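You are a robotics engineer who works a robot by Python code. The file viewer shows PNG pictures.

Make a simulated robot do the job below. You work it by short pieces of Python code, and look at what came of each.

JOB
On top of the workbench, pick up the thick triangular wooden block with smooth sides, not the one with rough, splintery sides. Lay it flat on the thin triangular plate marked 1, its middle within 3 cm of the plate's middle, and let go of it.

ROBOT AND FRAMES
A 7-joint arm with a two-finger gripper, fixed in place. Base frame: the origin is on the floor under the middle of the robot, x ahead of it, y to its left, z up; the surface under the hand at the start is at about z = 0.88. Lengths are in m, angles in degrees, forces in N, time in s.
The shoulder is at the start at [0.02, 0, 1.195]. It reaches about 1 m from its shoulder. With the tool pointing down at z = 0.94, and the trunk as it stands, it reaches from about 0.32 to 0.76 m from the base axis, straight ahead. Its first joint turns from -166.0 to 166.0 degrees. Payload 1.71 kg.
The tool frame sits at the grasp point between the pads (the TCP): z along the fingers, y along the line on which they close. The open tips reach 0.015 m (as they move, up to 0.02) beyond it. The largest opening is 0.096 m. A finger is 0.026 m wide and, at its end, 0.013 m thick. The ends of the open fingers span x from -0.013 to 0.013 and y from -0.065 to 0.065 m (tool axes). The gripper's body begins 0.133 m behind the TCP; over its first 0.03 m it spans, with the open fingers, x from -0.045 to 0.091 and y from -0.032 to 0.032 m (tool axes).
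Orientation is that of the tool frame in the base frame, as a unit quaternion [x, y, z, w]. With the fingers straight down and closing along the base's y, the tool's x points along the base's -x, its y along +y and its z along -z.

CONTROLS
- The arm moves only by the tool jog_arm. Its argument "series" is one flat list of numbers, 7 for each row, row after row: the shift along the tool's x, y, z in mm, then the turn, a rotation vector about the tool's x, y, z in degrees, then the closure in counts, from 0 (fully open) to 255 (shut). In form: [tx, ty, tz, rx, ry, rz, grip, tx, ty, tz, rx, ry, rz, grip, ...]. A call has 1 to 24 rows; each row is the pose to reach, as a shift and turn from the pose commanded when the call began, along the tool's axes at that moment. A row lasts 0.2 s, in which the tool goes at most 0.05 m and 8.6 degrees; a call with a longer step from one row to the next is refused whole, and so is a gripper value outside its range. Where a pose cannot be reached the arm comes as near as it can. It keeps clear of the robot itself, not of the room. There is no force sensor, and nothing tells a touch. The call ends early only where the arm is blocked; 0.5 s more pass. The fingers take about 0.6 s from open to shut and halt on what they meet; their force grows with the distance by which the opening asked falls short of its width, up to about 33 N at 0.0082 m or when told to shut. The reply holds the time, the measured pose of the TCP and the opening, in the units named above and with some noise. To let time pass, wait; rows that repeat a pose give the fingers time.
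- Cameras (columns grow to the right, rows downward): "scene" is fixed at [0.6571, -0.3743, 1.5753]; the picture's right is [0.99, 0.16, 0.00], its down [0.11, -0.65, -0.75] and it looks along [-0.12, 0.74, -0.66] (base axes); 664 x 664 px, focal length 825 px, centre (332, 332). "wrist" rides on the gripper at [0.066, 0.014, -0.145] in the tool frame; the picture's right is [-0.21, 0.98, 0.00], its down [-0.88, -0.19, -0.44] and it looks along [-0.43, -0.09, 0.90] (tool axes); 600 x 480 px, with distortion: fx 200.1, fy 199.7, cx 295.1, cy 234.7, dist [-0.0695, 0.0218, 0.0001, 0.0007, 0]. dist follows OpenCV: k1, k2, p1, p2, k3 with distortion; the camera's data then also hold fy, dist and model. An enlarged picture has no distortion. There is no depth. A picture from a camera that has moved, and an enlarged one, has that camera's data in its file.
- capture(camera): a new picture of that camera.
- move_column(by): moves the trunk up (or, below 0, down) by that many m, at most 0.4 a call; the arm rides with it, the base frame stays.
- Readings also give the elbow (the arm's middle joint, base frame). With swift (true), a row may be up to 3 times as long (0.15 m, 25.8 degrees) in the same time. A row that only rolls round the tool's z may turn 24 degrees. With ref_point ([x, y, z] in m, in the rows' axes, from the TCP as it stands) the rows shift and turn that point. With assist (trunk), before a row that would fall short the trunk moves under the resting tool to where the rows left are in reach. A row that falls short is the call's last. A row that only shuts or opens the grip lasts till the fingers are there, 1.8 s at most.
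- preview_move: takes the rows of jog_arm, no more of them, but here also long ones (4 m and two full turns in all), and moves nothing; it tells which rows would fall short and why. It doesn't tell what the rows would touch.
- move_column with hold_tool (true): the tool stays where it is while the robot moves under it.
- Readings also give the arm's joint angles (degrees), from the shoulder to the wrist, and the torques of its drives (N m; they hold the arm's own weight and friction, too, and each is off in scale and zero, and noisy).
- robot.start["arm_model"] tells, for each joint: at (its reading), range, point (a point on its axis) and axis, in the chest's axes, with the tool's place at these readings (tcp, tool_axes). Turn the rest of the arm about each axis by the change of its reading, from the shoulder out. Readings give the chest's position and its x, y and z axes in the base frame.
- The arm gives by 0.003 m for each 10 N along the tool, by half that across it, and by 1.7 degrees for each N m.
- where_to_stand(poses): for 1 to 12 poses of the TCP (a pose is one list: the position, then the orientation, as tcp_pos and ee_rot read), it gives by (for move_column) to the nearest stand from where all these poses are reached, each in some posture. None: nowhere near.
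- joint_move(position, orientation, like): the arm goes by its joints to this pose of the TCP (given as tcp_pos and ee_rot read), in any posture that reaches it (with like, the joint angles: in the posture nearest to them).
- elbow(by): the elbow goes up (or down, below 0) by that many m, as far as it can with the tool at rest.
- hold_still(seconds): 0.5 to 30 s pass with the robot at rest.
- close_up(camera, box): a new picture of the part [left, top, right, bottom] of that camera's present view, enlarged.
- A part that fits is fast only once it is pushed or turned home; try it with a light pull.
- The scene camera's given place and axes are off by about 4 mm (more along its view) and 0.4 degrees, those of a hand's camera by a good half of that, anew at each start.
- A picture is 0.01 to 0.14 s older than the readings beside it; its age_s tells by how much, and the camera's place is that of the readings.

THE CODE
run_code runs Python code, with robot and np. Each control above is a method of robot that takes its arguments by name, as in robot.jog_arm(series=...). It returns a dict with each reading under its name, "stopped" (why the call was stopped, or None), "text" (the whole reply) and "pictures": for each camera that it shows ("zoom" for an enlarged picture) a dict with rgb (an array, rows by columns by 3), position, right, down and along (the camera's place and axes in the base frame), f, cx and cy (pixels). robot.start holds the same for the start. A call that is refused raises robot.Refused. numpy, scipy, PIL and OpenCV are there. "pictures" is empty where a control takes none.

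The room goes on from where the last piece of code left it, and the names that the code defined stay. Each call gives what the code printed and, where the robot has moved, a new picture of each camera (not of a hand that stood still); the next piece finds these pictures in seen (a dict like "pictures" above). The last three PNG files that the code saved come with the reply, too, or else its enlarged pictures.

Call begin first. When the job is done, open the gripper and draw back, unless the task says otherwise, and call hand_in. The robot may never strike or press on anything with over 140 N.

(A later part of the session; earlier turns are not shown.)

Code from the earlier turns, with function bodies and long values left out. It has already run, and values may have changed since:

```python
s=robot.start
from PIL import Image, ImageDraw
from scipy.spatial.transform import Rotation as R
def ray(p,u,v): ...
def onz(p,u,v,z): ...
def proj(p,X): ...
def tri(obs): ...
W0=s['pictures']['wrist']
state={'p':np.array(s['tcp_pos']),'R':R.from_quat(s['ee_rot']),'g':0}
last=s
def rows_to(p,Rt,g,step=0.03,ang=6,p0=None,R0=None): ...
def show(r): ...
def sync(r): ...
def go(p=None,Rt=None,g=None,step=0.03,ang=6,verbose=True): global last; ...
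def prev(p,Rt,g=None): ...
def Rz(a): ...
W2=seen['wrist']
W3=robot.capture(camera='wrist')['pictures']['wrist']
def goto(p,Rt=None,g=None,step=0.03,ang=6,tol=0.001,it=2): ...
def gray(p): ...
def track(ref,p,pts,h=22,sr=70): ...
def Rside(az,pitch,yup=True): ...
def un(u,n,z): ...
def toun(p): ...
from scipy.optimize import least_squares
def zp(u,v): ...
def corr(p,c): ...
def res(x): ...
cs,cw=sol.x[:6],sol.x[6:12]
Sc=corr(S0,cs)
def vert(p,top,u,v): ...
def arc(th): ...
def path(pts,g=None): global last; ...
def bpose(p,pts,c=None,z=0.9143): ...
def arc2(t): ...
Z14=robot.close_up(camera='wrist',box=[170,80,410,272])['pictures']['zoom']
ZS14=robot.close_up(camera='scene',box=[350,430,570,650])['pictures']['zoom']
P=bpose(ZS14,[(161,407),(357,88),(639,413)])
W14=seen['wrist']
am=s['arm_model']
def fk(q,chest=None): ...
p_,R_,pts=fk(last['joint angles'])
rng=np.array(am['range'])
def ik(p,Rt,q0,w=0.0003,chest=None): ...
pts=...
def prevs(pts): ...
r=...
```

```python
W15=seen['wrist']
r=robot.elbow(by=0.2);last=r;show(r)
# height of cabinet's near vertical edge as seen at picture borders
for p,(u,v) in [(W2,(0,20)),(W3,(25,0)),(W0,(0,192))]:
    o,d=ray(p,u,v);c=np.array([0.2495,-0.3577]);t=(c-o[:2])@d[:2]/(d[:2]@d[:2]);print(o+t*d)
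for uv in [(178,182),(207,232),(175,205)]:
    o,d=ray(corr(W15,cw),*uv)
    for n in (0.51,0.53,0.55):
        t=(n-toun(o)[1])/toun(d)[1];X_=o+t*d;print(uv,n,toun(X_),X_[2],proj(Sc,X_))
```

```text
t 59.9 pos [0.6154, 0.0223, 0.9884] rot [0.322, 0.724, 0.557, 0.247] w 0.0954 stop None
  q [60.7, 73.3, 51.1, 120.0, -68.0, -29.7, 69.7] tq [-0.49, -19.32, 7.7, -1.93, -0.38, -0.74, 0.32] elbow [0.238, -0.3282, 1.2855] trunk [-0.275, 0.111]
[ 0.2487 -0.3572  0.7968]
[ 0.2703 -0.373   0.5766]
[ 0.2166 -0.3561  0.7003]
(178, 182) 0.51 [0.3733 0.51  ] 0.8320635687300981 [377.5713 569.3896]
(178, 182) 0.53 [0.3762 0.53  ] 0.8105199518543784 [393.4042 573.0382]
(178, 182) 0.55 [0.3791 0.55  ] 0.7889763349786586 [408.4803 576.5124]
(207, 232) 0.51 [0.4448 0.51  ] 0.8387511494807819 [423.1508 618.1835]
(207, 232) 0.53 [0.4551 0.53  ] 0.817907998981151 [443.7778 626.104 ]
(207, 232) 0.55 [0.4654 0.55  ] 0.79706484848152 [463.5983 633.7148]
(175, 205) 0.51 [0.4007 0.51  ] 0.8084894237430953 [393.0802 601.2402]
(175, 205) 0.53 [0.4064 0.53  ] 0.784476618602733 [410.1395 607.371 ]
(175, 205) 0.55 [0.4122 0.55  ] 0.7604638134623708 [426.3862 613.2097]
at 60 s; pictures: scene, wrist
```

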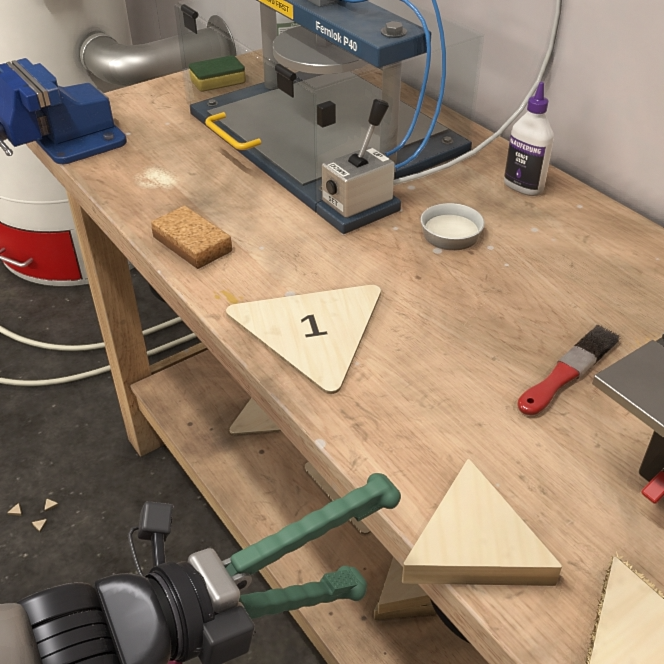

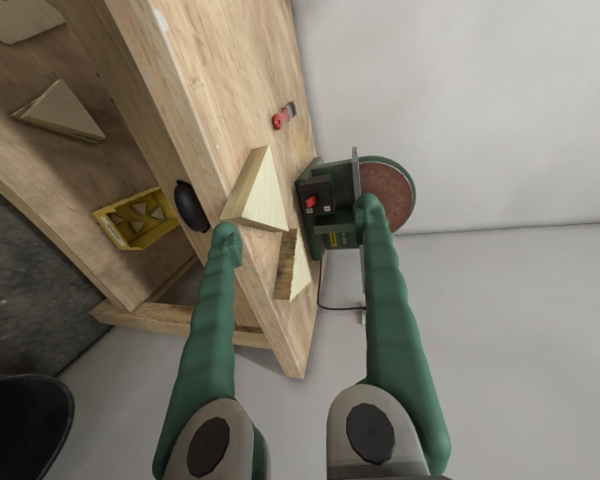

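```python
r=robot.elbow(by=0.10);last=r;show(r);sync(r)
for z,pi in [(0.97,11),(0.95,7),(0.925,3),(0.90,0)]:
    r=go(un(0.420,0.452,z),Rside(42,pi,True),ang=4,step=0.015,verbose=False)
    print(z,r['tcp_pos'],r['elbow'],r['joint angles'],r['stopped'])
    if r['stopped'] or (r['elbow'][2]<1.18 and r['elbow'][1]<-0.25):break
show(r)
```

```text
t 61.5 pos [0.6141, 0.0218, 0.9884] rot [0.322, 0.724, 0.557, 0.247] w 0.0954 stop None
  q [32.8, 56.4, 15.1, 120.2, -66.3, -62.6, 88.3] tq [-0.7, -21.54, 3.11, -3.28, -0.25, -0.86, 0.32] elbow [0.3265, -0.1859, 1.3878] trunk [-0.275, 0.111]
0.97 [0.6153, 0.0222, 0.9698] [0.3356, -0.1979, 1.3539] [33.8, 61.6, 15.6, 118.1, -66.7, -66.5, 85.1] None
0.95 [0.6177, 0.0203, 0.9511] [0.3427, -0.2081, 1.319] [34.6, 67.3, 16.0, 115.1, -68.2, -70.4, 82.6] None
0.925 [0.6172, 0.0236, 0.9249] [0.353, -0.22, 1.2731] [35.1, 73.6, 16.3, 111.0, -70.1, -74.1, 80.6] None
0.9 [0.6167, 0.023, 0.8994] [0.357, -0.2245, 1.2328] [35.4, 79.3, 16.3, 106.7, -72.2, -76.9, 79.4] None
t 64.8 pos [0.6167, 0.023, 0.8994] rot [0.289, 0.646, 0.645, 0.289] w 0.0954 stop None
  q [35.4, 79.3, 16.3, 106.7, -72.2, -76.9, 79.4] tq [-0.63, -23.17, 2.99, -2.01, -0.43, -0.89, 0.32] elbow [0.357, -0.2245, 1.2328] trunk [-0.275, 0.111]
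at 65 s; pictures: scene, wrist
```

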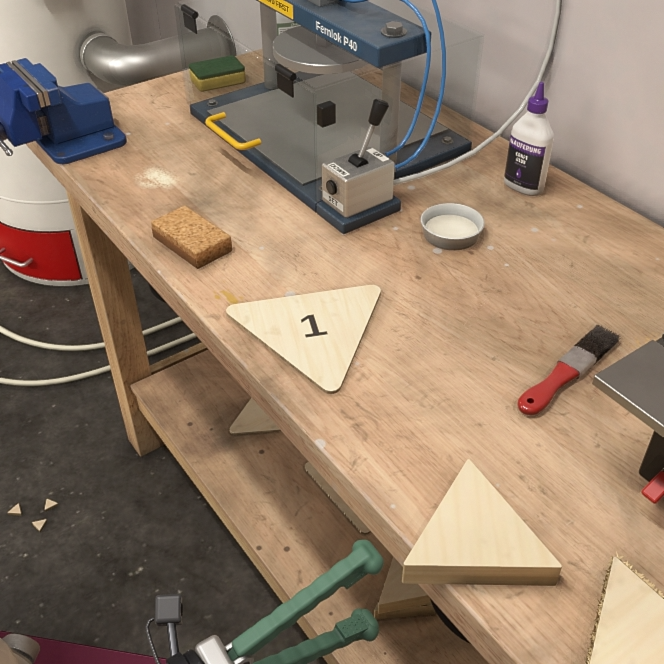

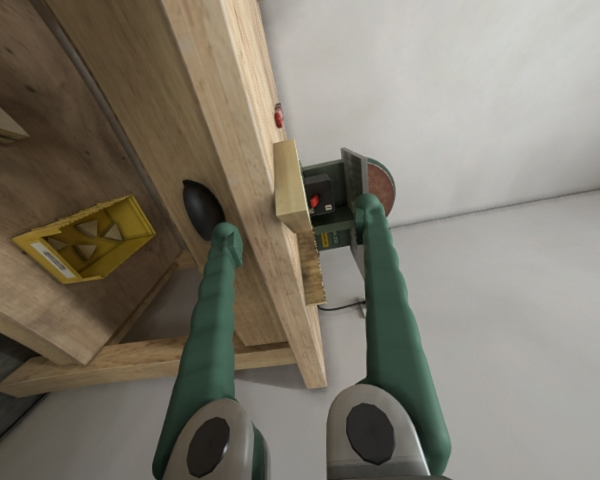

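```python
r=go(un(0.422,0.475,0.899),Rside(42,0,True),g=105,step=0.01)
def overlay(p,c,pts,name,lines=()):
    im=Image.fromarray(np.ascontiguousarray(p['rgb'])).convert('RGB');d=ImageDraw.Draw(im);q=corr(p,c)
    for X_ in pts:
        u,v=proj(q,X_);d.ellipse([u-2,v-2,u+2,v+2],outline=(255,0,0))
    for a,b in lines:
        d.line([tuple(proj(q,a)),tuple(proj(q,b))],fill=(0,0,255))
    im.save(name)
def toolpts(r):
    Rr=R.from_quat(r['ee_rot']);w=r['gripper_width']/2
    return [np.array(r['tcp_pos'])+Rr.apply([x,sg*w,z]) for sg in (-1,1) for x in (-0.01,0.01) for z in (-0.015,0.018)]
Pb=[x for x in P]+[np.r_[x[:2],0.883] for x in P]
edge=[(un(0.30,0.5325,0.883),un(0.6,0.5325,0.883))]
Z16=robot.close_up(camera='wrist',box=[215,130,395,274])['pictures']['zoom']
ZS16=robot.close_up(camera='scene',box=[320,500,480,660])['pictures']['zoom']
overlay(Z16,cw,Pb+toolpts(r),'a.png',edge);overlay(ZS16,cs,Pb+toolpts(r),'b.png',edge)
```

```text
t 65.7 pos [0.6359, 0.0393, 0.8991] rot [0.288, 0.646, 0.645, 0.288] w 0.0569 stop None
  q [33.4, 79.7, 17.8, 104.4, -70.2, -75.3, 80.2] tq [-0.85, -23.48, 3.49, -2.36, -0.37, -0.94, 0.38] elbow [0.3641, -0.2125, 1.2295] trunk [-0.275, 0.111]
  err mm [1.6 1.8 0.1] deg [-0.07  0.03 -0.09]
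at 66 s; pictures: scene, wrist, a.png, b.png
```

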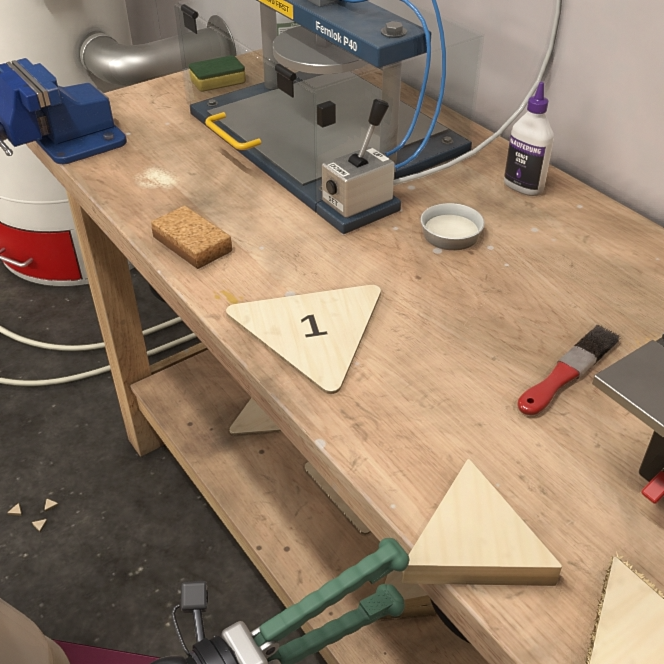

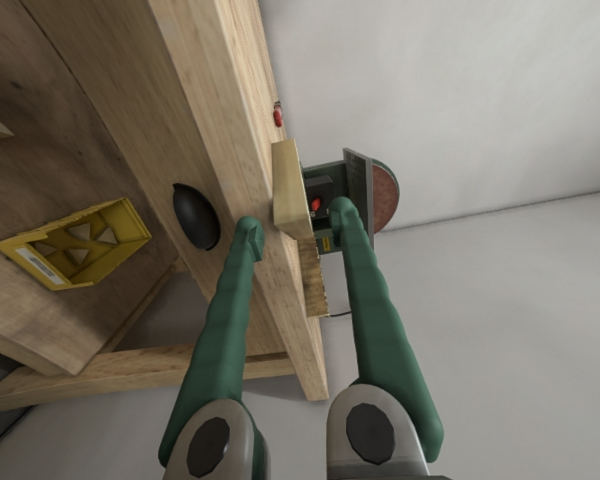

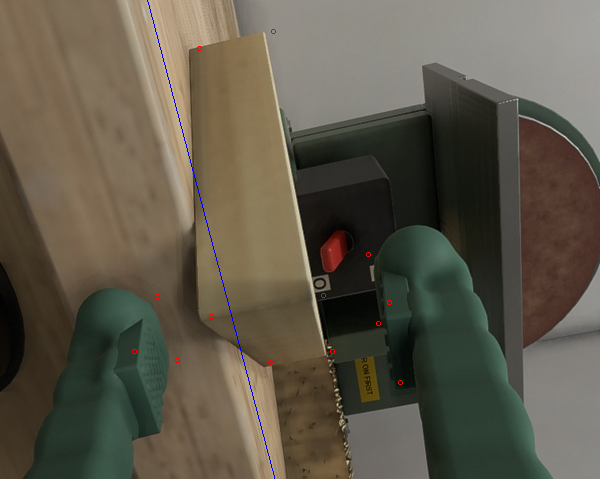

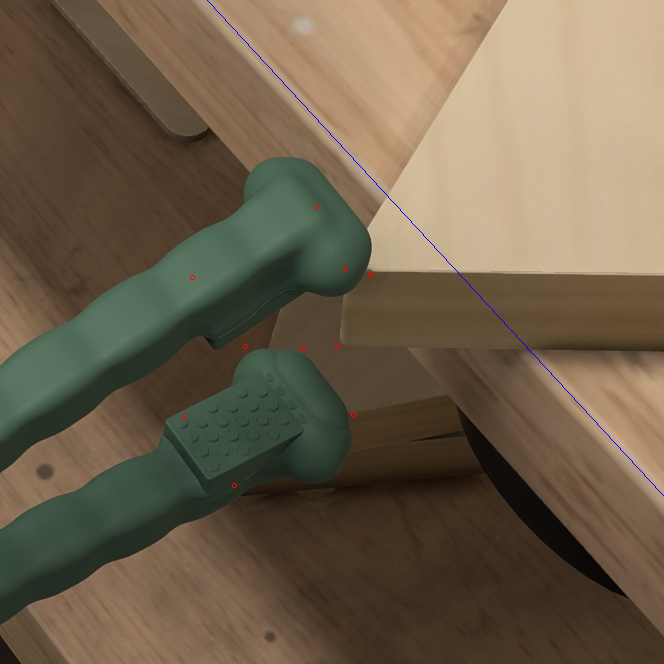

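```python
sync(last)
Rs=Rside(41,0,True)
r=go(un(0.4235,0.497,0.897),Rs,step=0.007);print(toun(r['tcp_pos']));sync(r)
r=go(un(0.4247,0.5085,0.897),Rs,step=0.004);print(toun(r['tcp_pos']))
Z17=robot.close_up(camera='wrist',box=[215,150,395,294])['pictures']['zoom']
ZS17=robot.close_up(camera='scene',box=[340,490,490,640])['pictures']['zoom']
```

```text
t 66.7 pos [0.6501, 0.0508, 0.8968] rot [0.295, 0.641, 0.644, 0.293] w 0.0569 stop None
  q [32.0, 80.7, 19.1, 102.7, -67.9, -74.2, 80.2] tq [-0.92, -22.78, 3.97, -2.91, -0.4, -0.88, 0.34] elbow [0.3681, -0.2032, 1.2271] trunk [-0.275, 0.111]
  err mm [-0.8 -1.2 -0.2] deg [ 0.29  0.05 -0.18]
[0.4238 0.4956]
t 67.7 pos [0.6614, 0.0589, 0.8983] rot [0.291, 0.646, 0.643, 0.291] w 0.0569 stop None
  q [30.8, 80.5, 19.7, 101.1, -67.4, -72.9, 81.1] tq [-0.63, -23.64, 3.78, -2.4, -0.52, -0.95, 0.44] elbow [0.3739, -0.1969, 1.2263] trunk [-0.275, 0.111]
  err mm [ 1.5 -0.4  1.3] deg [-0.22  0.1   0.4 ]
[0.426  0.5093]
at 68 s; pictures: scene, wrist, 114_zoom.png, 115_zoom.png
```

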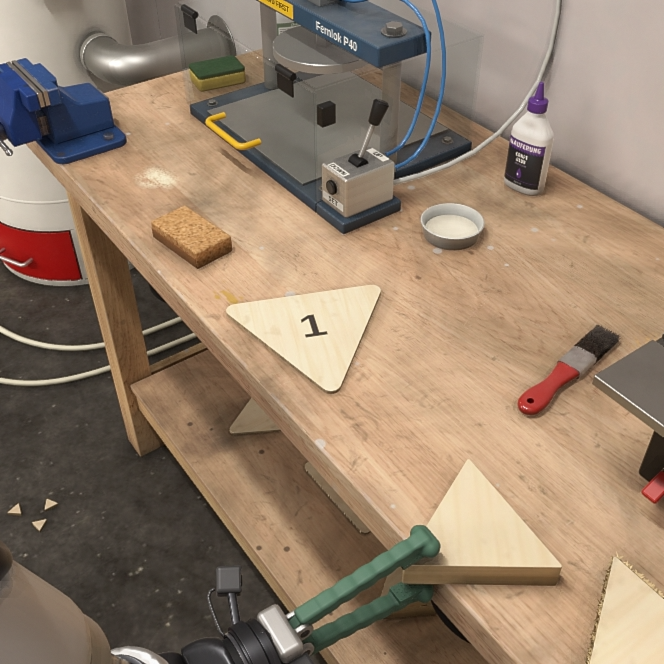

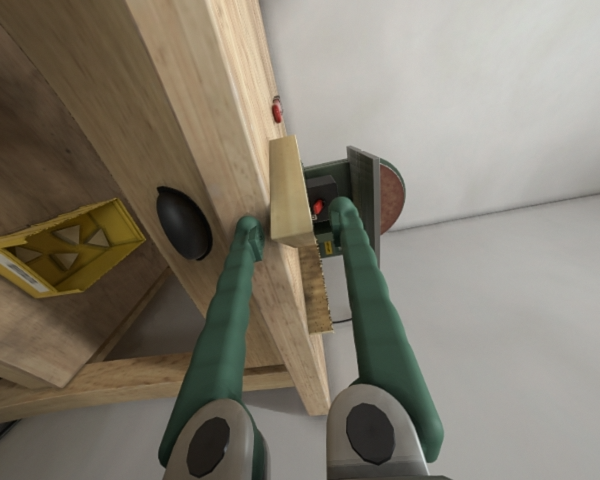

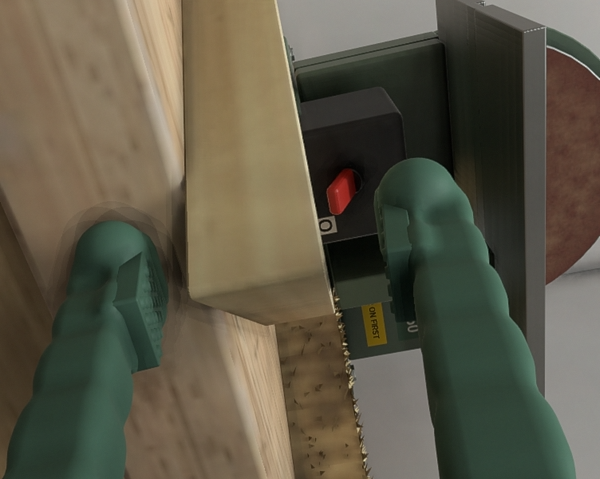

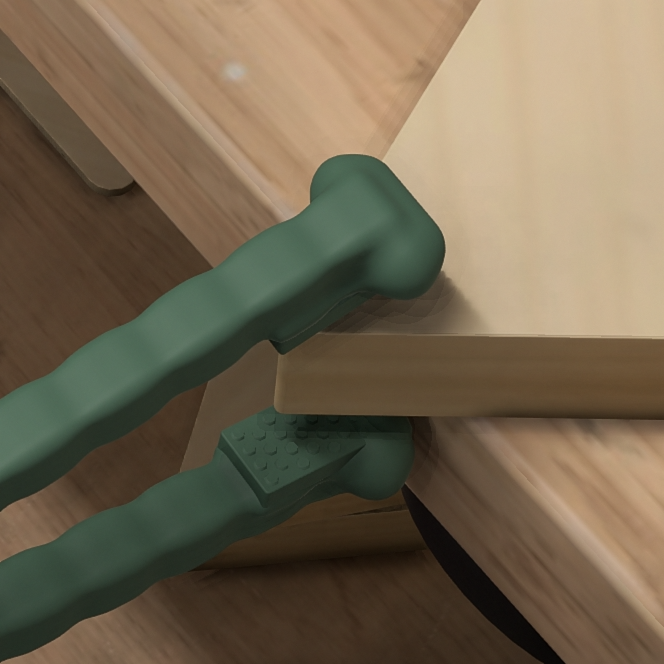

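```python
r=go(state['p']+un(-0.0008,0,-0.0027),step=0.002)
for g in (140,160,175,190,215,255):
    r=go(g=g,verbose=False);print(g,r['gripper_width'],r['tcp_pos'])
Z18=robot.close_up(camera='wrist',box=[215,130,395,274])['pictures']['zoom']
ZS18=robot.close_up(camera='scene',box=[350,430,570,650])['pictures']['zoom']
show(r)
```

```text
t 68.3 pos [0.6599, 0.0602, 0.8953] rot [0.291, 0.646, 0.643, 0.291] w 0.0569 stop None
  q [30.8, 80.9, 19.6, 101.0, -67.4, -73.0, 80.9] tq [-1.0, -23.45, 3.6, -2.91, -0.44, -1.05, 0.34] elbow [0.3717, -0.1972, 1.2255] trunk [-0.275, 0.111]
  err mm [0.6 0.4 1. ] deg [-0.22  0.1   0.4 ]
140 0.0434 [0.6599, 0.0595, 0.8941]
160 0.0357 [0.6611, 0.0599, 0.8955]
175 0.0319 [0.6592, 0.0597, 0.8967]
190 0.0319 [0.6592, 0.0597, 0.8967]
215 0.0319 [0.6592, 0.0597, 0.8967]
255 0.0319 [0.6592, 0.0597, 0.8967]
t 71.4 pos [0.6592, 0.0597, 0.8967] rot [0.29, 0.644, 0.644, 0.294] w 0.0319 stop None
  q [30.8, 81.1, 19.7, 100.9, -67.4, -73.3, 80.5] tq [-0.21, -22.21, 2.81, -2.9, -0.04, -0.21, 0.43] elbow [0.3735, -0.1948, 1.2223] trunk [-0.275, 0.111]
at 71 s; pictures: scene, wrist, 124_zoom.png, 125_zoom.png
```

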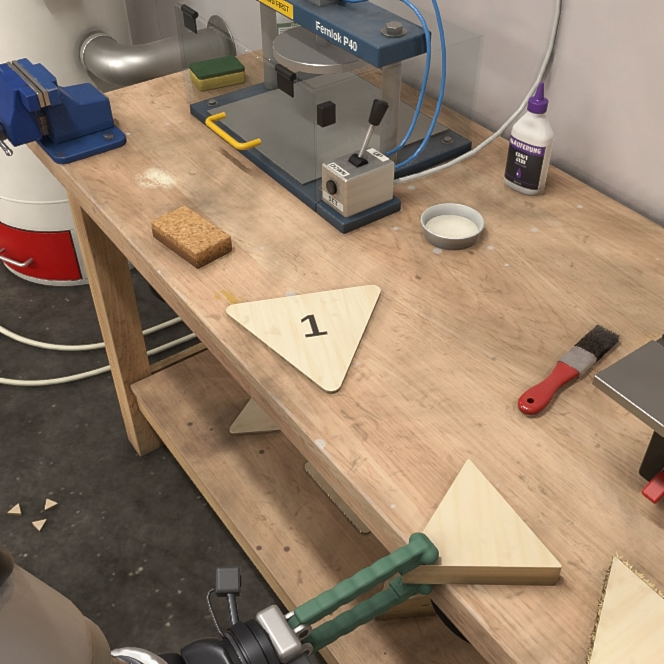

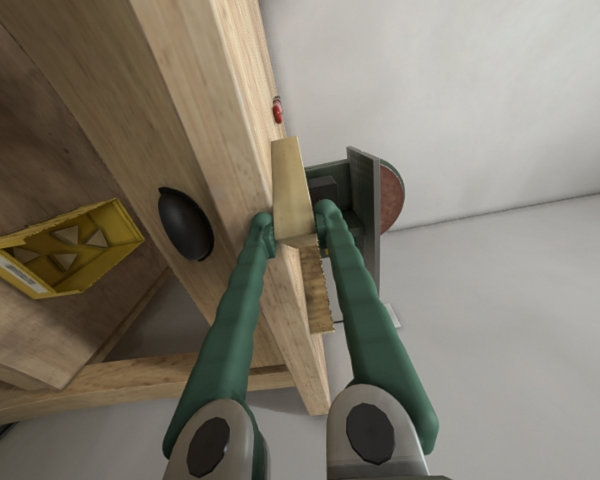

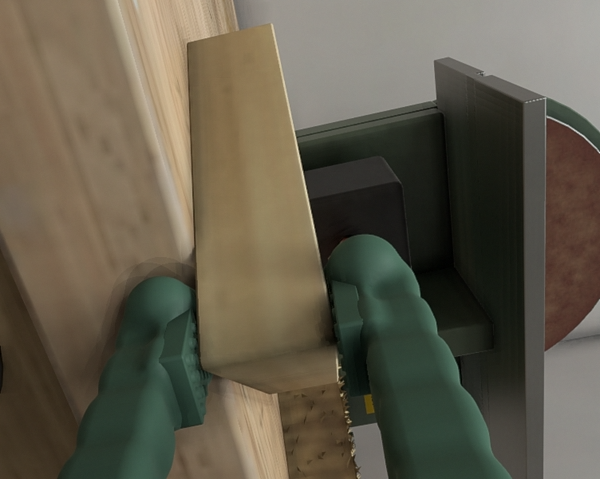

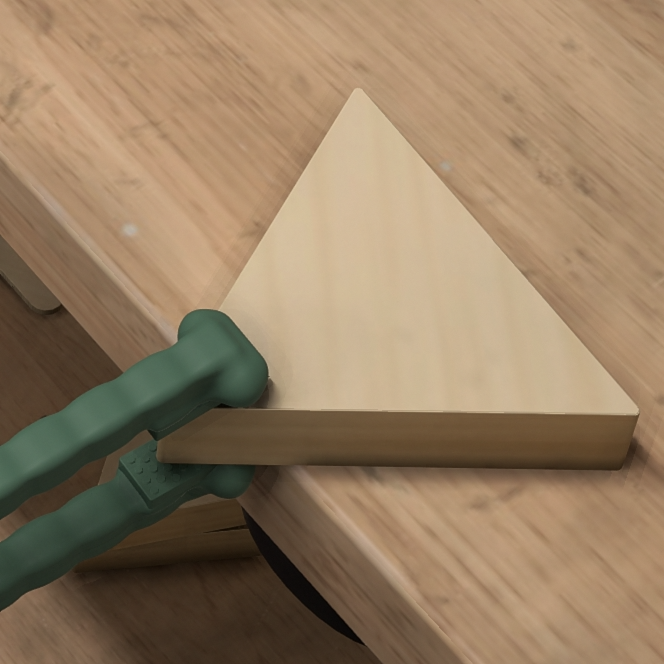

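```python
rg=r;Rgr=R.from_quat(rg['ee_rot']);pg=np.array(rg['tcp_pos'])
Pt=Rgr.inv().apply(np.array(Pb)-pg);print(Pt)
r=go(state['p']+un(0,-0.001,0.017),step=0.004)
r=robot.hold_still(seconds=1.0);show(r)
Z19=robot.close_up(camera='wrist',box=[215,130,395,274])['pictures']['zoom']
ZS19=robot.close_up(camera='scene',box=[350,430,570,650])['pictures']['zoom']
print(track(Z18,Z19,[(200,50),(266,35),(212,362)],h=14,sr=40))
```

```text
[[ 0.0005  0.0176 -0.0109]
 [ 0.067   0.0177  0.1189]
 [-0.0777  0.0169  0.1116]
 [ 0.0006 -0.0137 -0.011 ]
 [ 0.0672 -0.0136  0.1188]
 [-0.0776 -0.0144  0.1115]]
t 72.7 pos [0.6592, 0.0583, 0.9127] rot [0.292, 0.644, 0.643, 0.293] w 0.0319 stop None
  q [30.6, 77.6, 19.2, 103.9, -66.2, -73.6, 81.2] tq [-0.81, -24.37, 4.57, -3.51, -0.62, -1.58, 0.39] elbow [0.3685, -0.1944, 1.2382] trunk [-0.275, 0.111]
  err mm [ 0.6 -0.8  1.4] deg [-0.11 -0.04  0.11]
t 73.7 pos [0.6589, 0.0587, 0.9132] rot [0.292, 0.644, 0.643, 0.293] w 0.0319 stop None
  q [30.6, 77.5, 19.3, 104.0, -66.2, -73.6, 81.1] tq [-0.55, -24.49, 4.81, -3.15, -0.55, -1.58, 0.4] elbow [0.3686, -0.1934, 1.2454] trunk [-0.269, 0.117]
[(0, 0, 0.88), (0, 0, 0.97), (0, -1, 0.96)]
at 74 s; pictures: scene, wrist, 129_zoom.png, 130_zoom.png
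```

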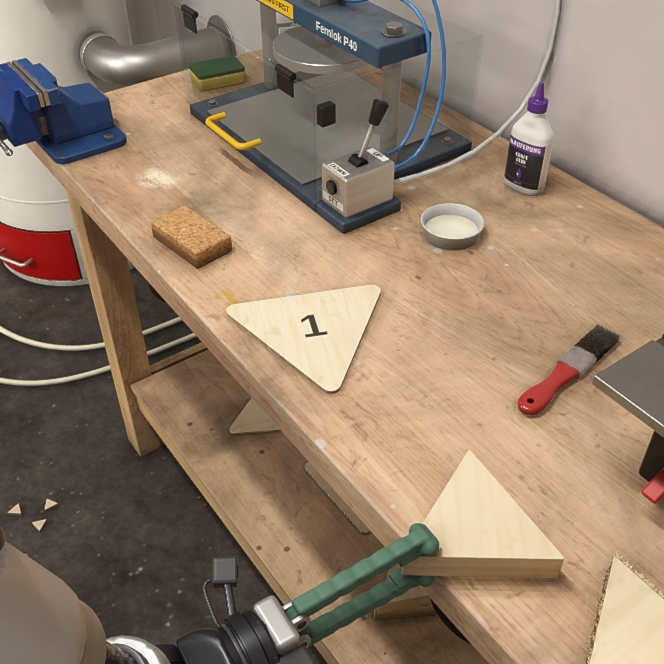

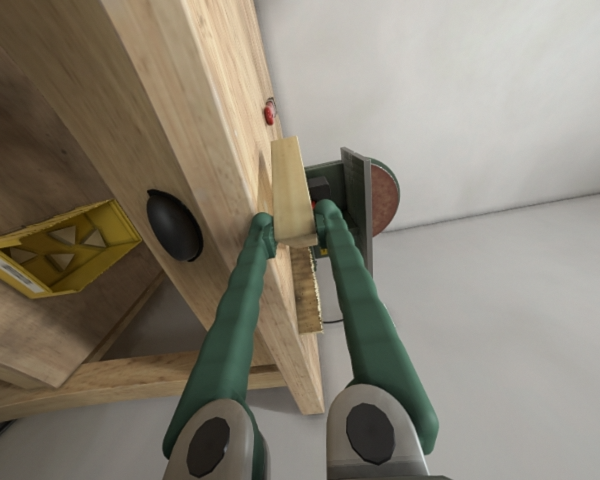

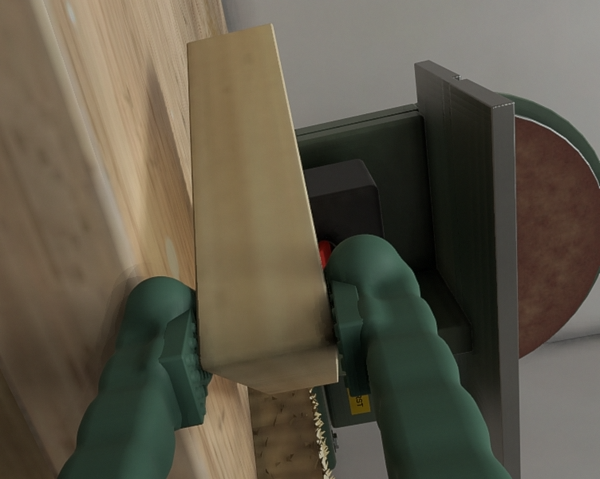

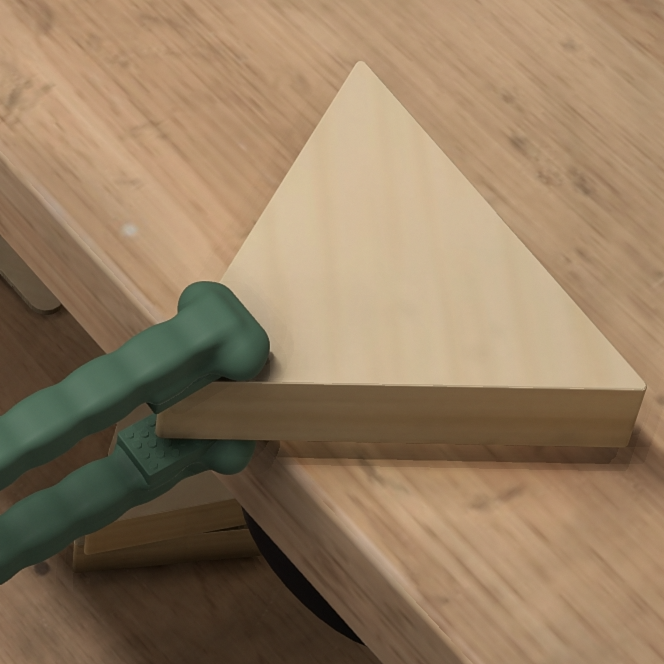

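```python
PC=np.array([0.5031,0.3976,0.888])
cb=Pt[3:].mean(0);bc=Pt[4:].mean(0)
def place_pose(az,pitch,h,off=0.0):
    Rt=Rside(az,pitch,True);a=np.radians(52.3)
    p=PC+off*np.array([np.cos(a),np.sin(a),0])-Rt.apply(cb)
    p[2]=PC[2]+h-Rt.apply(bc)[2]
    return p,Rt
pp,Rpl=place_pose(54,12,0.0,0.002);print(pp,toun(pp))
r=go(state['p']+un(0,0,0.06),step=0.008)
r=go(un(0.38,0.55,0.972),Rside(43,0,True),step=0.012,verbose=False)
r=go(un(0.25,0.56,0.972),Rside(48,0,True),step=0.015)
if not r['stopped'] and r['elbow'][2]>1.15:
    r=go(np.r_[pp[:2],0.972],Rside(54,3,True),step=0.015)
Z20=robot.close_up(camera='wrist',box=[215,130,395,274])['pictures']['zoom']
print(track(Z18,Z20,[(200,50),(266,35),(212,362)],h=14,sr=40))
```

```text
[0.4613 0.3456 0.9256] [0.0819 0.5706]
t 75.7 pos [0.6601, 0.0578, 0.9736] rot [0.292, 0.645, 0.642, 0.294] w 0.0319 stop None
  q [32.0, 69.3, 21.1, 110.1, -64.6, -71.9, 82.6] tq [-0.55, -23.32, 4.7, -3.93, -0.58, -1.64, 0.41] elbow [0.3554, -0.1963, 1.2982] trunk [-0.269, 0.117]
  err mm [ 1.5 -1.3  2.3] deg [-0.29 -0.05  0.04]
t 79.6 pos [0.5732, 0.2169, 0.9729] rot [0.253, 0.662, 0.659, 0.253] w 0.0319 stop None
  q [20.8, 71.0, 26.8, 123.9, -53.7, -76.1, 64.7] tq [-0.3, -22.28, 5.08, -2.03, -1.14, -1.35, 0.41] elbow [0.3912, -0.1208, 1.2842] trunk [-0.269, 0.117]
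  err mm [ 0.4 -2.3  0.9] deg [-0.23  0.09  0.08]
t 82.4 pos [0.4591, 0.3447, 0.9709] rot [0.225, 0.691, 0.654, 0.211] w 0.0319 stop None
  q [6.9, 75.3, 33.1, 134.0, -40.2, -82.8, 48.8] tq [-0.11, -19.78, 5.56, -0.03, -1.6, -1.14, 0.41] elbow [0.4176, -0.0265, 1.2611] trunk [-0.269, 0.117]
  err mm [-2.2 -0.9 -1.1] deg [-0.07  0.24  0.07]
[(-31, 40, 0.73), (2, 11, 0.84), (0, -2, 0.95)]
at 82 s; pictures: scene, wrist, 136_zoom.png
```

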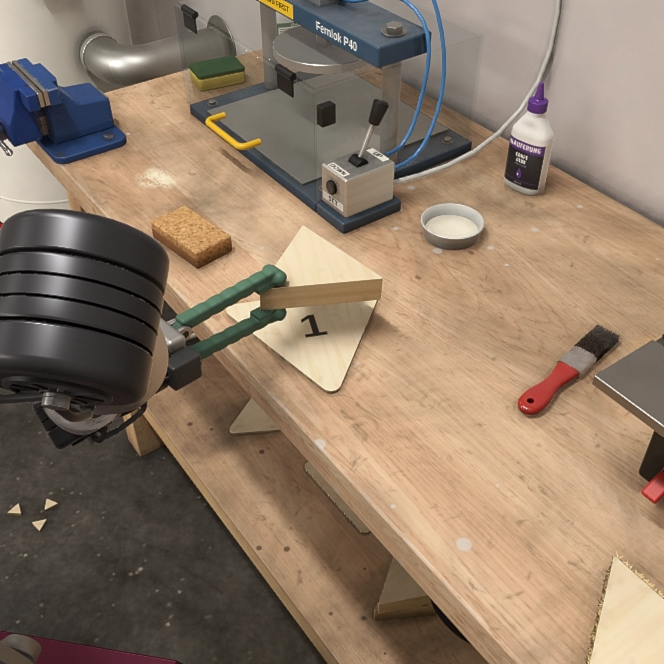

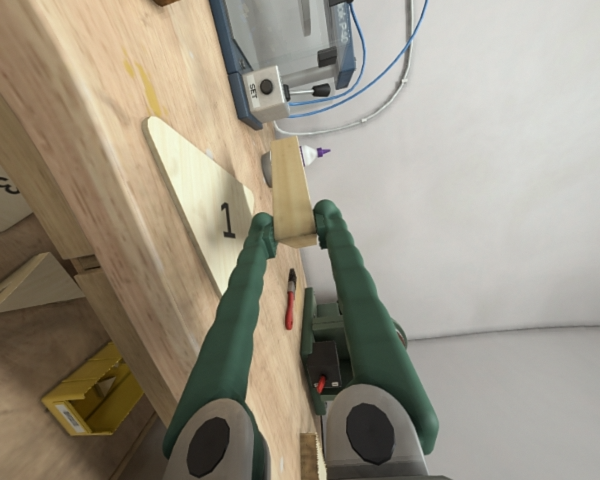

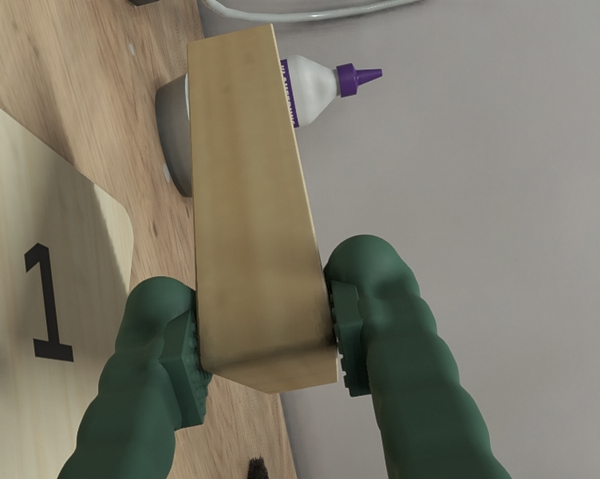

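```python
sync(last)
r=go(pp+[0,0,0.012],Rpl,step=0.008,ang=2)
def blockpts(r):return list(np.array(r['tcp_pos'])+R.from_quat(r['ee_rot']).apply(Pt))
PL=[np.array(x) for x in [[0.3743,0.4146,0.888],[0.5824,0.5013,0.888],[0.5525,0.277,0.888]]]
pl_lines=[(PL[i],PL[i-1]) for i in range(3)]
Z21=robot.close_up(camera='wrist',box=[170,110,390,286])['pictures']['zoom']
ZS21=robot.close_up(camera='scene',box=[210,220,400,410])['pictures']['zoom']
overlay(Z21,cw,blockpts(r),'a.png',pl_lines);overlay(ZS21,cs,blockpts(r),'b.png',pl_lines)
print(np.array(blockpts(r)))
```

```text
t 84.0 pos [0.4655, 0.3435, 0.9378] rot [0.239, 0.74, 0.598, 0.195] w 0.0319 stop None
  q [5.3, 73.3, 32.5, 133.3, -33.2, -75.9, 49.8] tq [-1.22, -20.14, 6.07, -0.17, -1.41, -1.04, 0.37] elbow [0.4169, -0.0164, 1.2738] trunk [-0.269, 0.117]
  err mm [ 4.2 -2.1  0.2] deg [-0.15 -0.09  0.07]
[[0.461  0.3382 0.9573]
 [0.4816 0.4799 0.93  ]
 [0.5946 0.3891 0.9313]
 [0.457  0.3329 0.9267]
 [0.4777 0.4746 0.8994]
 [0.5906 0.3838 0.9007]]
at 84 s; pictures: scene, wrist, a.png, b.png
```

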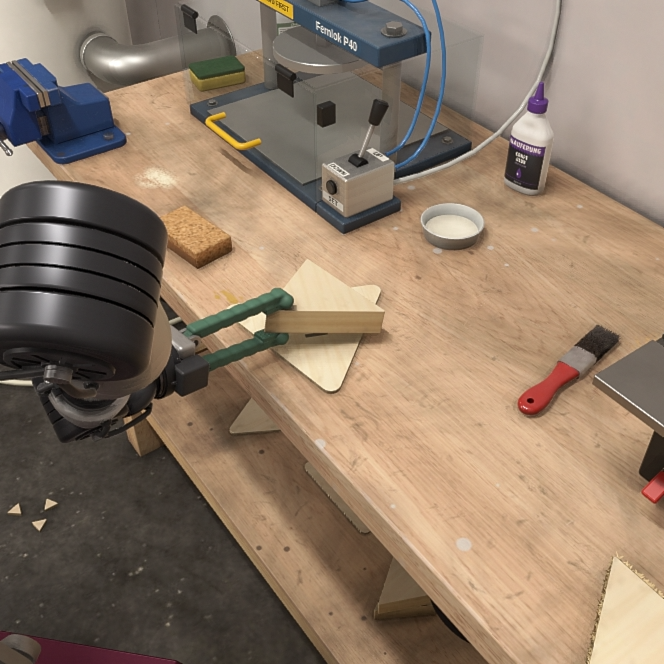

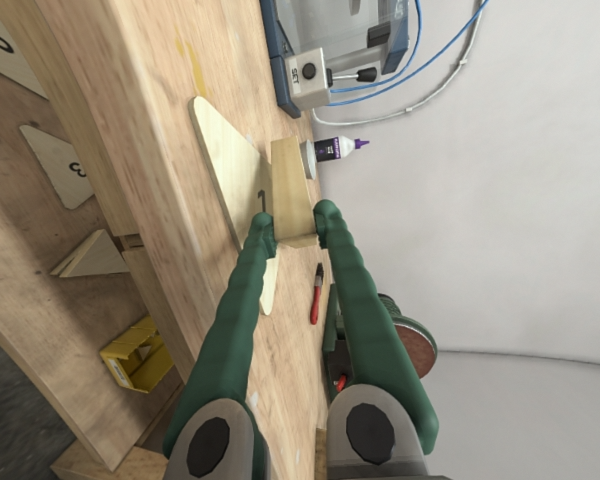

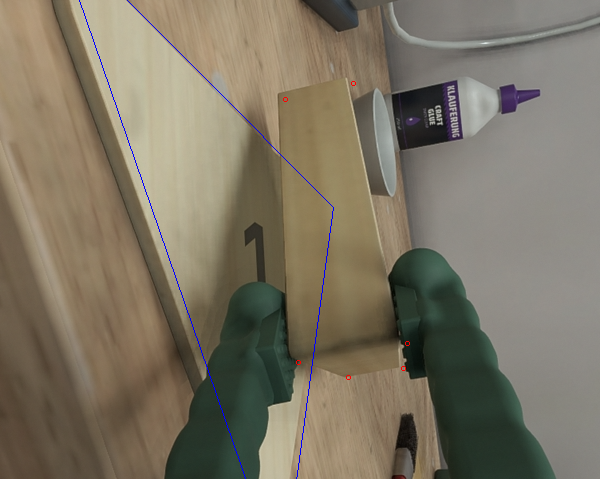

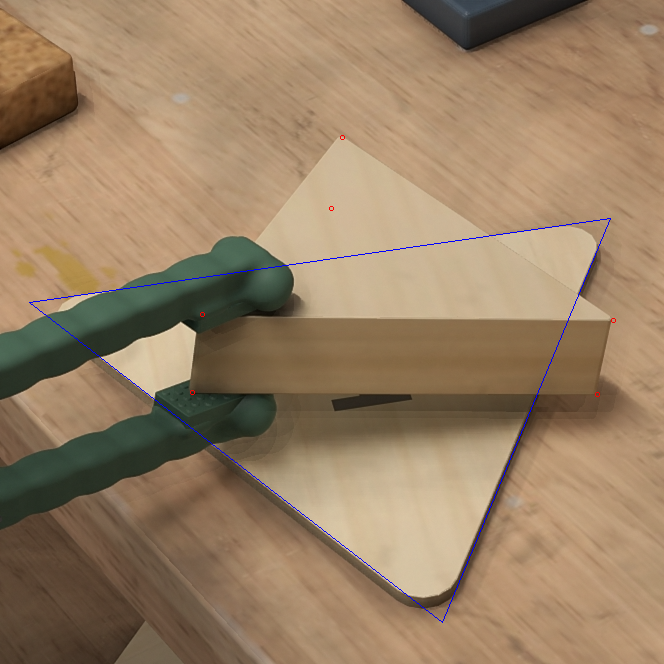

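```python
sync(last)
for h in (0.006,0.003,0.0005):
    r=go(pp+[0,0,h],Rpl,step=0.002,verbose=False)
    b=np.array(blockpts(r));print(h,r['tcp_pos'],r['joint torques'],b[3:,2],b[3:].mean(0)-PC)
Z22=robot.close_up(camera='wrist',box=[200,130,350,250])['pictures']['zoom']
ZS22=robot.close_up(camera='scene',box=[240,245,400,405])['pictures']['zoom']
```

```text
0.006 [0.4602, 0.3455, 0.9335] [-0.58, -20.25, 5.75, -0.57, -1.51, -1.16, 0.39] [0.9224 0.8951 0.8964] [0.0001 0.0015 0.0166]
0.003 [0.4599, 0.3469, 0.9295] [-0.63, -20.77, 5.58, 0.11, -1.64, -1.12, 0.4] [0.9184 0.8911 0.8924] [-0.0002  0.0029  0.0126]
0.0005 [0.4593, 0.3469, 0.9269] [-1.15, -20.06, 5.67, -0.51, -1.55, -1.12, 0.34] [0.9158 0.8885 0.8898] [-0.0008  0.0029  0.01  ]
at 86 s; pictures: scene, wrist, 145_zoom.png, 146_zoom.png
```

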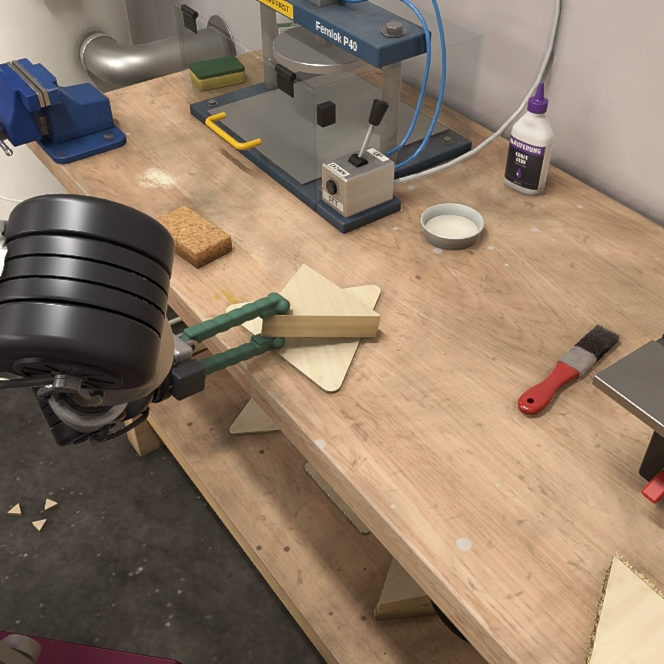

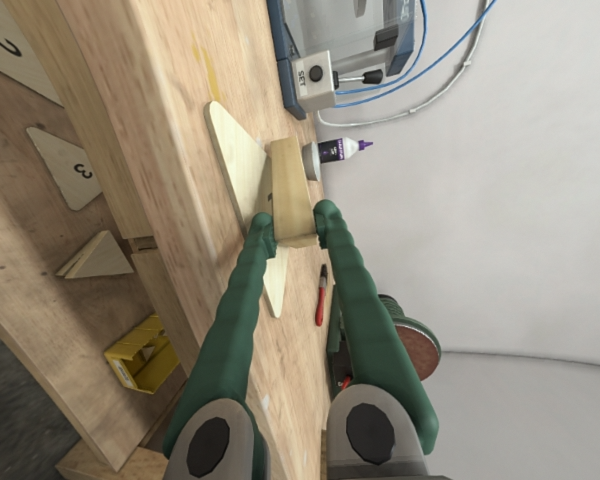

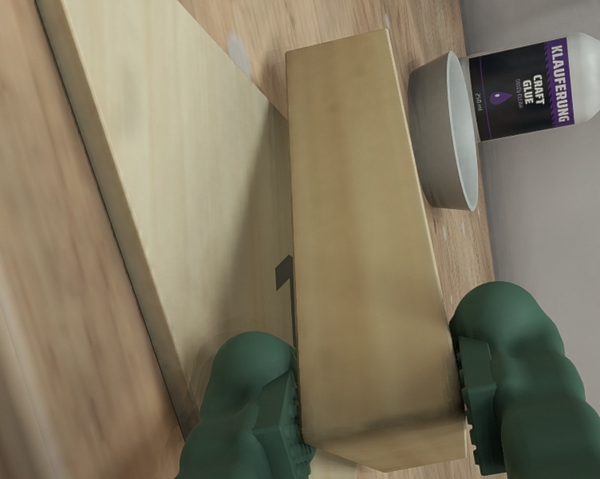

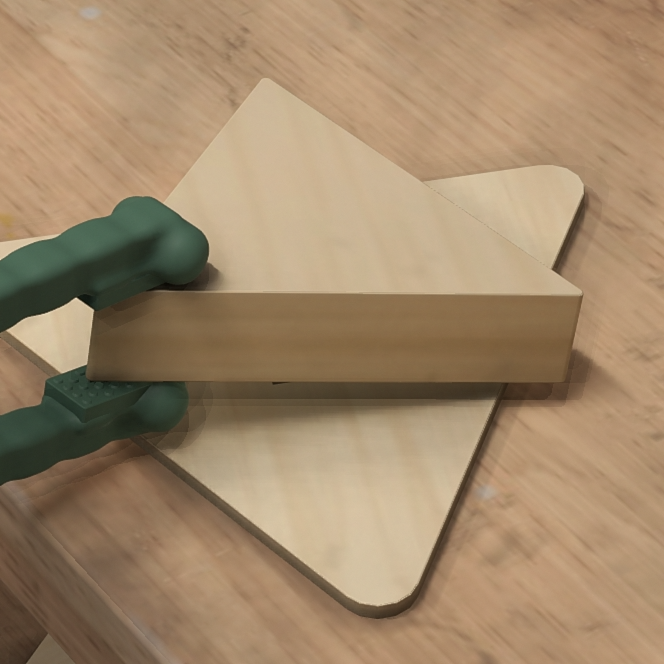

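```python
for i in range(3):
    r=go(state['p']+[0,0,-0.001],verbose=False)
    b=np.array(blockpts(r));tq=r['joint torques'];print(r['tcp_pos'],tq,b[3:,2])
    if tq[4]>-1.35:break
Z23=robot.close_up(camera='wrist',box=[200,130,350,250])['pictures']['zoom']
ZS23=robot.close_up(camera='scene',box=[240,245,400,405])['pictures']['zoom']
```

```text
[0.4596, 0.3467, 0.9268] [-0.45, -20.13, 5.49, -0.42, -1.52, -1.15, 0.41] [0.9157 0.8884 0.8897]
[0.4614, 0.3459, 0.9276] [-0.17, -19.66, 5.23, -0.51, -0.93, -0.96, 0.3] [0.9164 0.8905 0.8913]
at 87 s; pictures: scene, wrist, 150_zoom.png, 151_zoom.png
```

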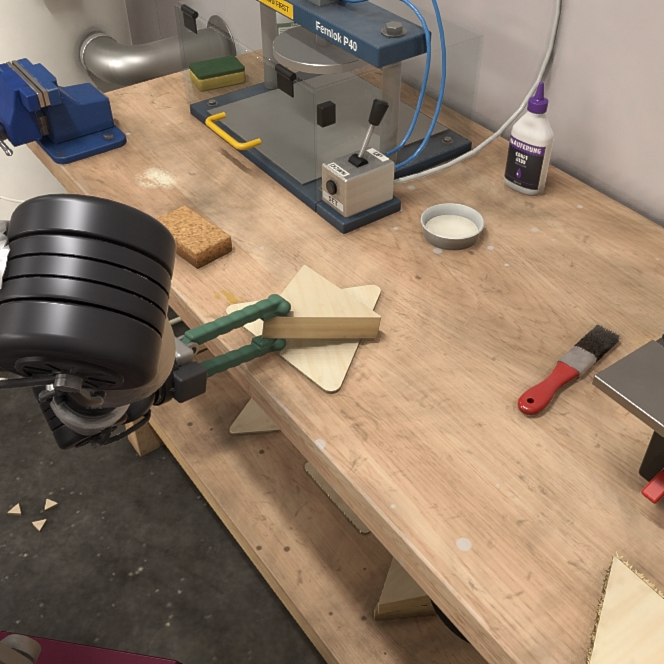

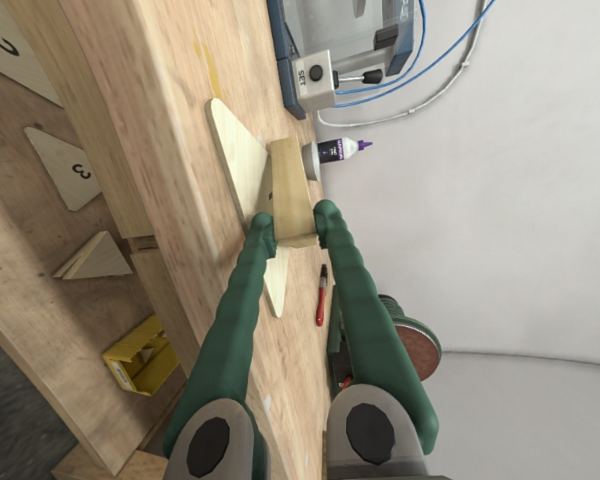

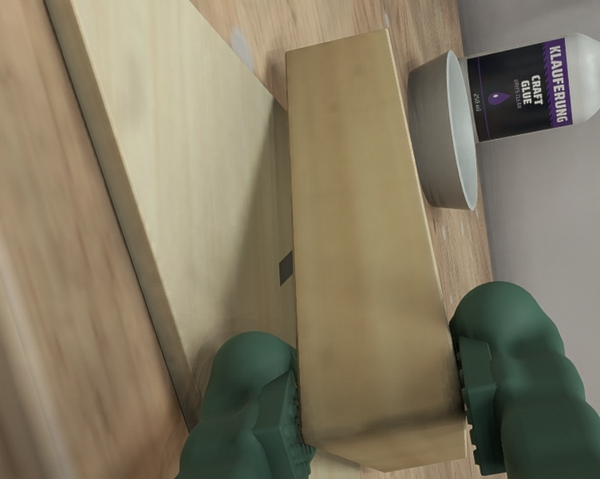

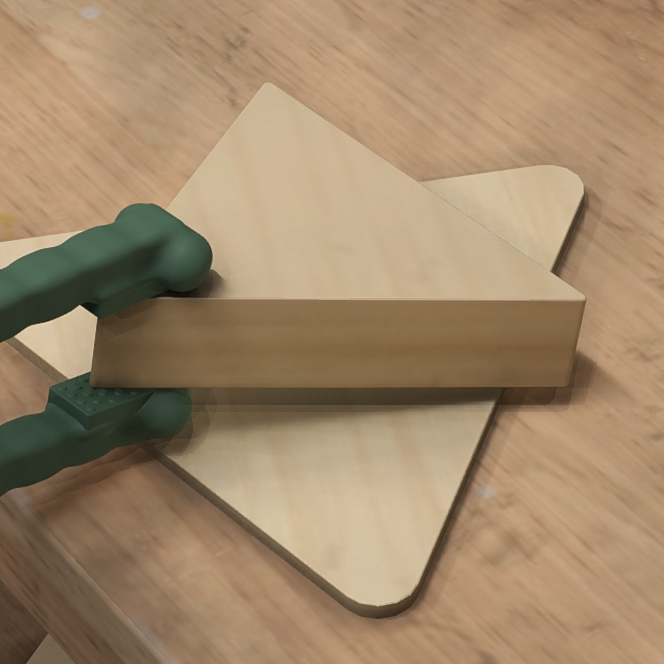

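```python
r=go(g=154);r=robot.hold_still(seconds=0.5);show(r)
ZS24=robot.close_up(camera='scene',box=[240,245,400,405])['pictures']['zoom']
PT2=[(268,97),(570,305),(560,375),(385,600),(565,180)]
print(track(ZS23,ZS24,PT2))
back=-np.array([np.cos(np.radians(52.3)),np.sin(np.radians(52.3)),0])
r=go(state['p']+0.012*back,step=0.003)
Z25=robot.close_up(camera='wrist',box=[200,130,350,250])['pictures']['zoom']
ZS25=robot.close_up(camera='scene',box=[240,245,400,405])['pictures']['zoom']
print(track(ZS23,ZS25,PT2))
```

```text
t 87.9 pos [0.4618, 0.3465, 0.9239] rot [0.239, 0.737, 0.601, 0.194] w 0.0381 stop None
  q [4.4, 75.4, 31.2, 132.3, -34.4, -77.3, 49.8] tq [-1.32, -19.73, 5.1, -0.48, -1.12, -0.82, 0.33] elbow [0.4168, -0.0101, 1.2607] trunk [-0.269, 0.117]
  err mm [ 0.5  0.9 -0.2] deg [ 0.34 -0.15  0.13]
t 88.5 pos [0.4616, 0.3465, 0.9241] rot [0.239, 0.737, 0.601, 0.194] w 0.0381 stop None
  q [4.4, 75.3, 31.2, 132.3, -34.3, -77.3, 49.8] tq [-0.85, -20.23, 5.39, -0.11, -1.15, -0.78, 0.37] elbow [0.4169, -0.009, 1.2621] trunk [-0.269, 0.117]
[(0, 1, 0.99), (-1, 6, 0.99), (-1, 5, 0.97), (0, 0, 1.0), (0, 0, 1.0)]
t 89.7 pos [0.4526, 0.3375, 0.9242] rot [0.239, 0.737, 0.601, 0.194] w 0.0381 stop None
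  q [5.2, 75.6, 30.6, 134.0, -35.3, -78.6, 49.0] tq [-0.88, -19.17, 4.97, -0.09, -1.27, -0.84, 0.33] elbow [0.417, -0.0178, 1.2609] trunk [-0.269, 0.117]
  err mm [-1.4  1.4  0.1] deg [ 0.34 -0.15  0.13]
[(-13, 8, 0.95), (-15, 15, 0.98), (-14, 13, 0.97), (0, 0, 1.0), (0, 0, 1.0)]
at 90 s; pictures: scene, wrist, 155_zoom.png, 157_zoom.png, 158_zoom.png
```

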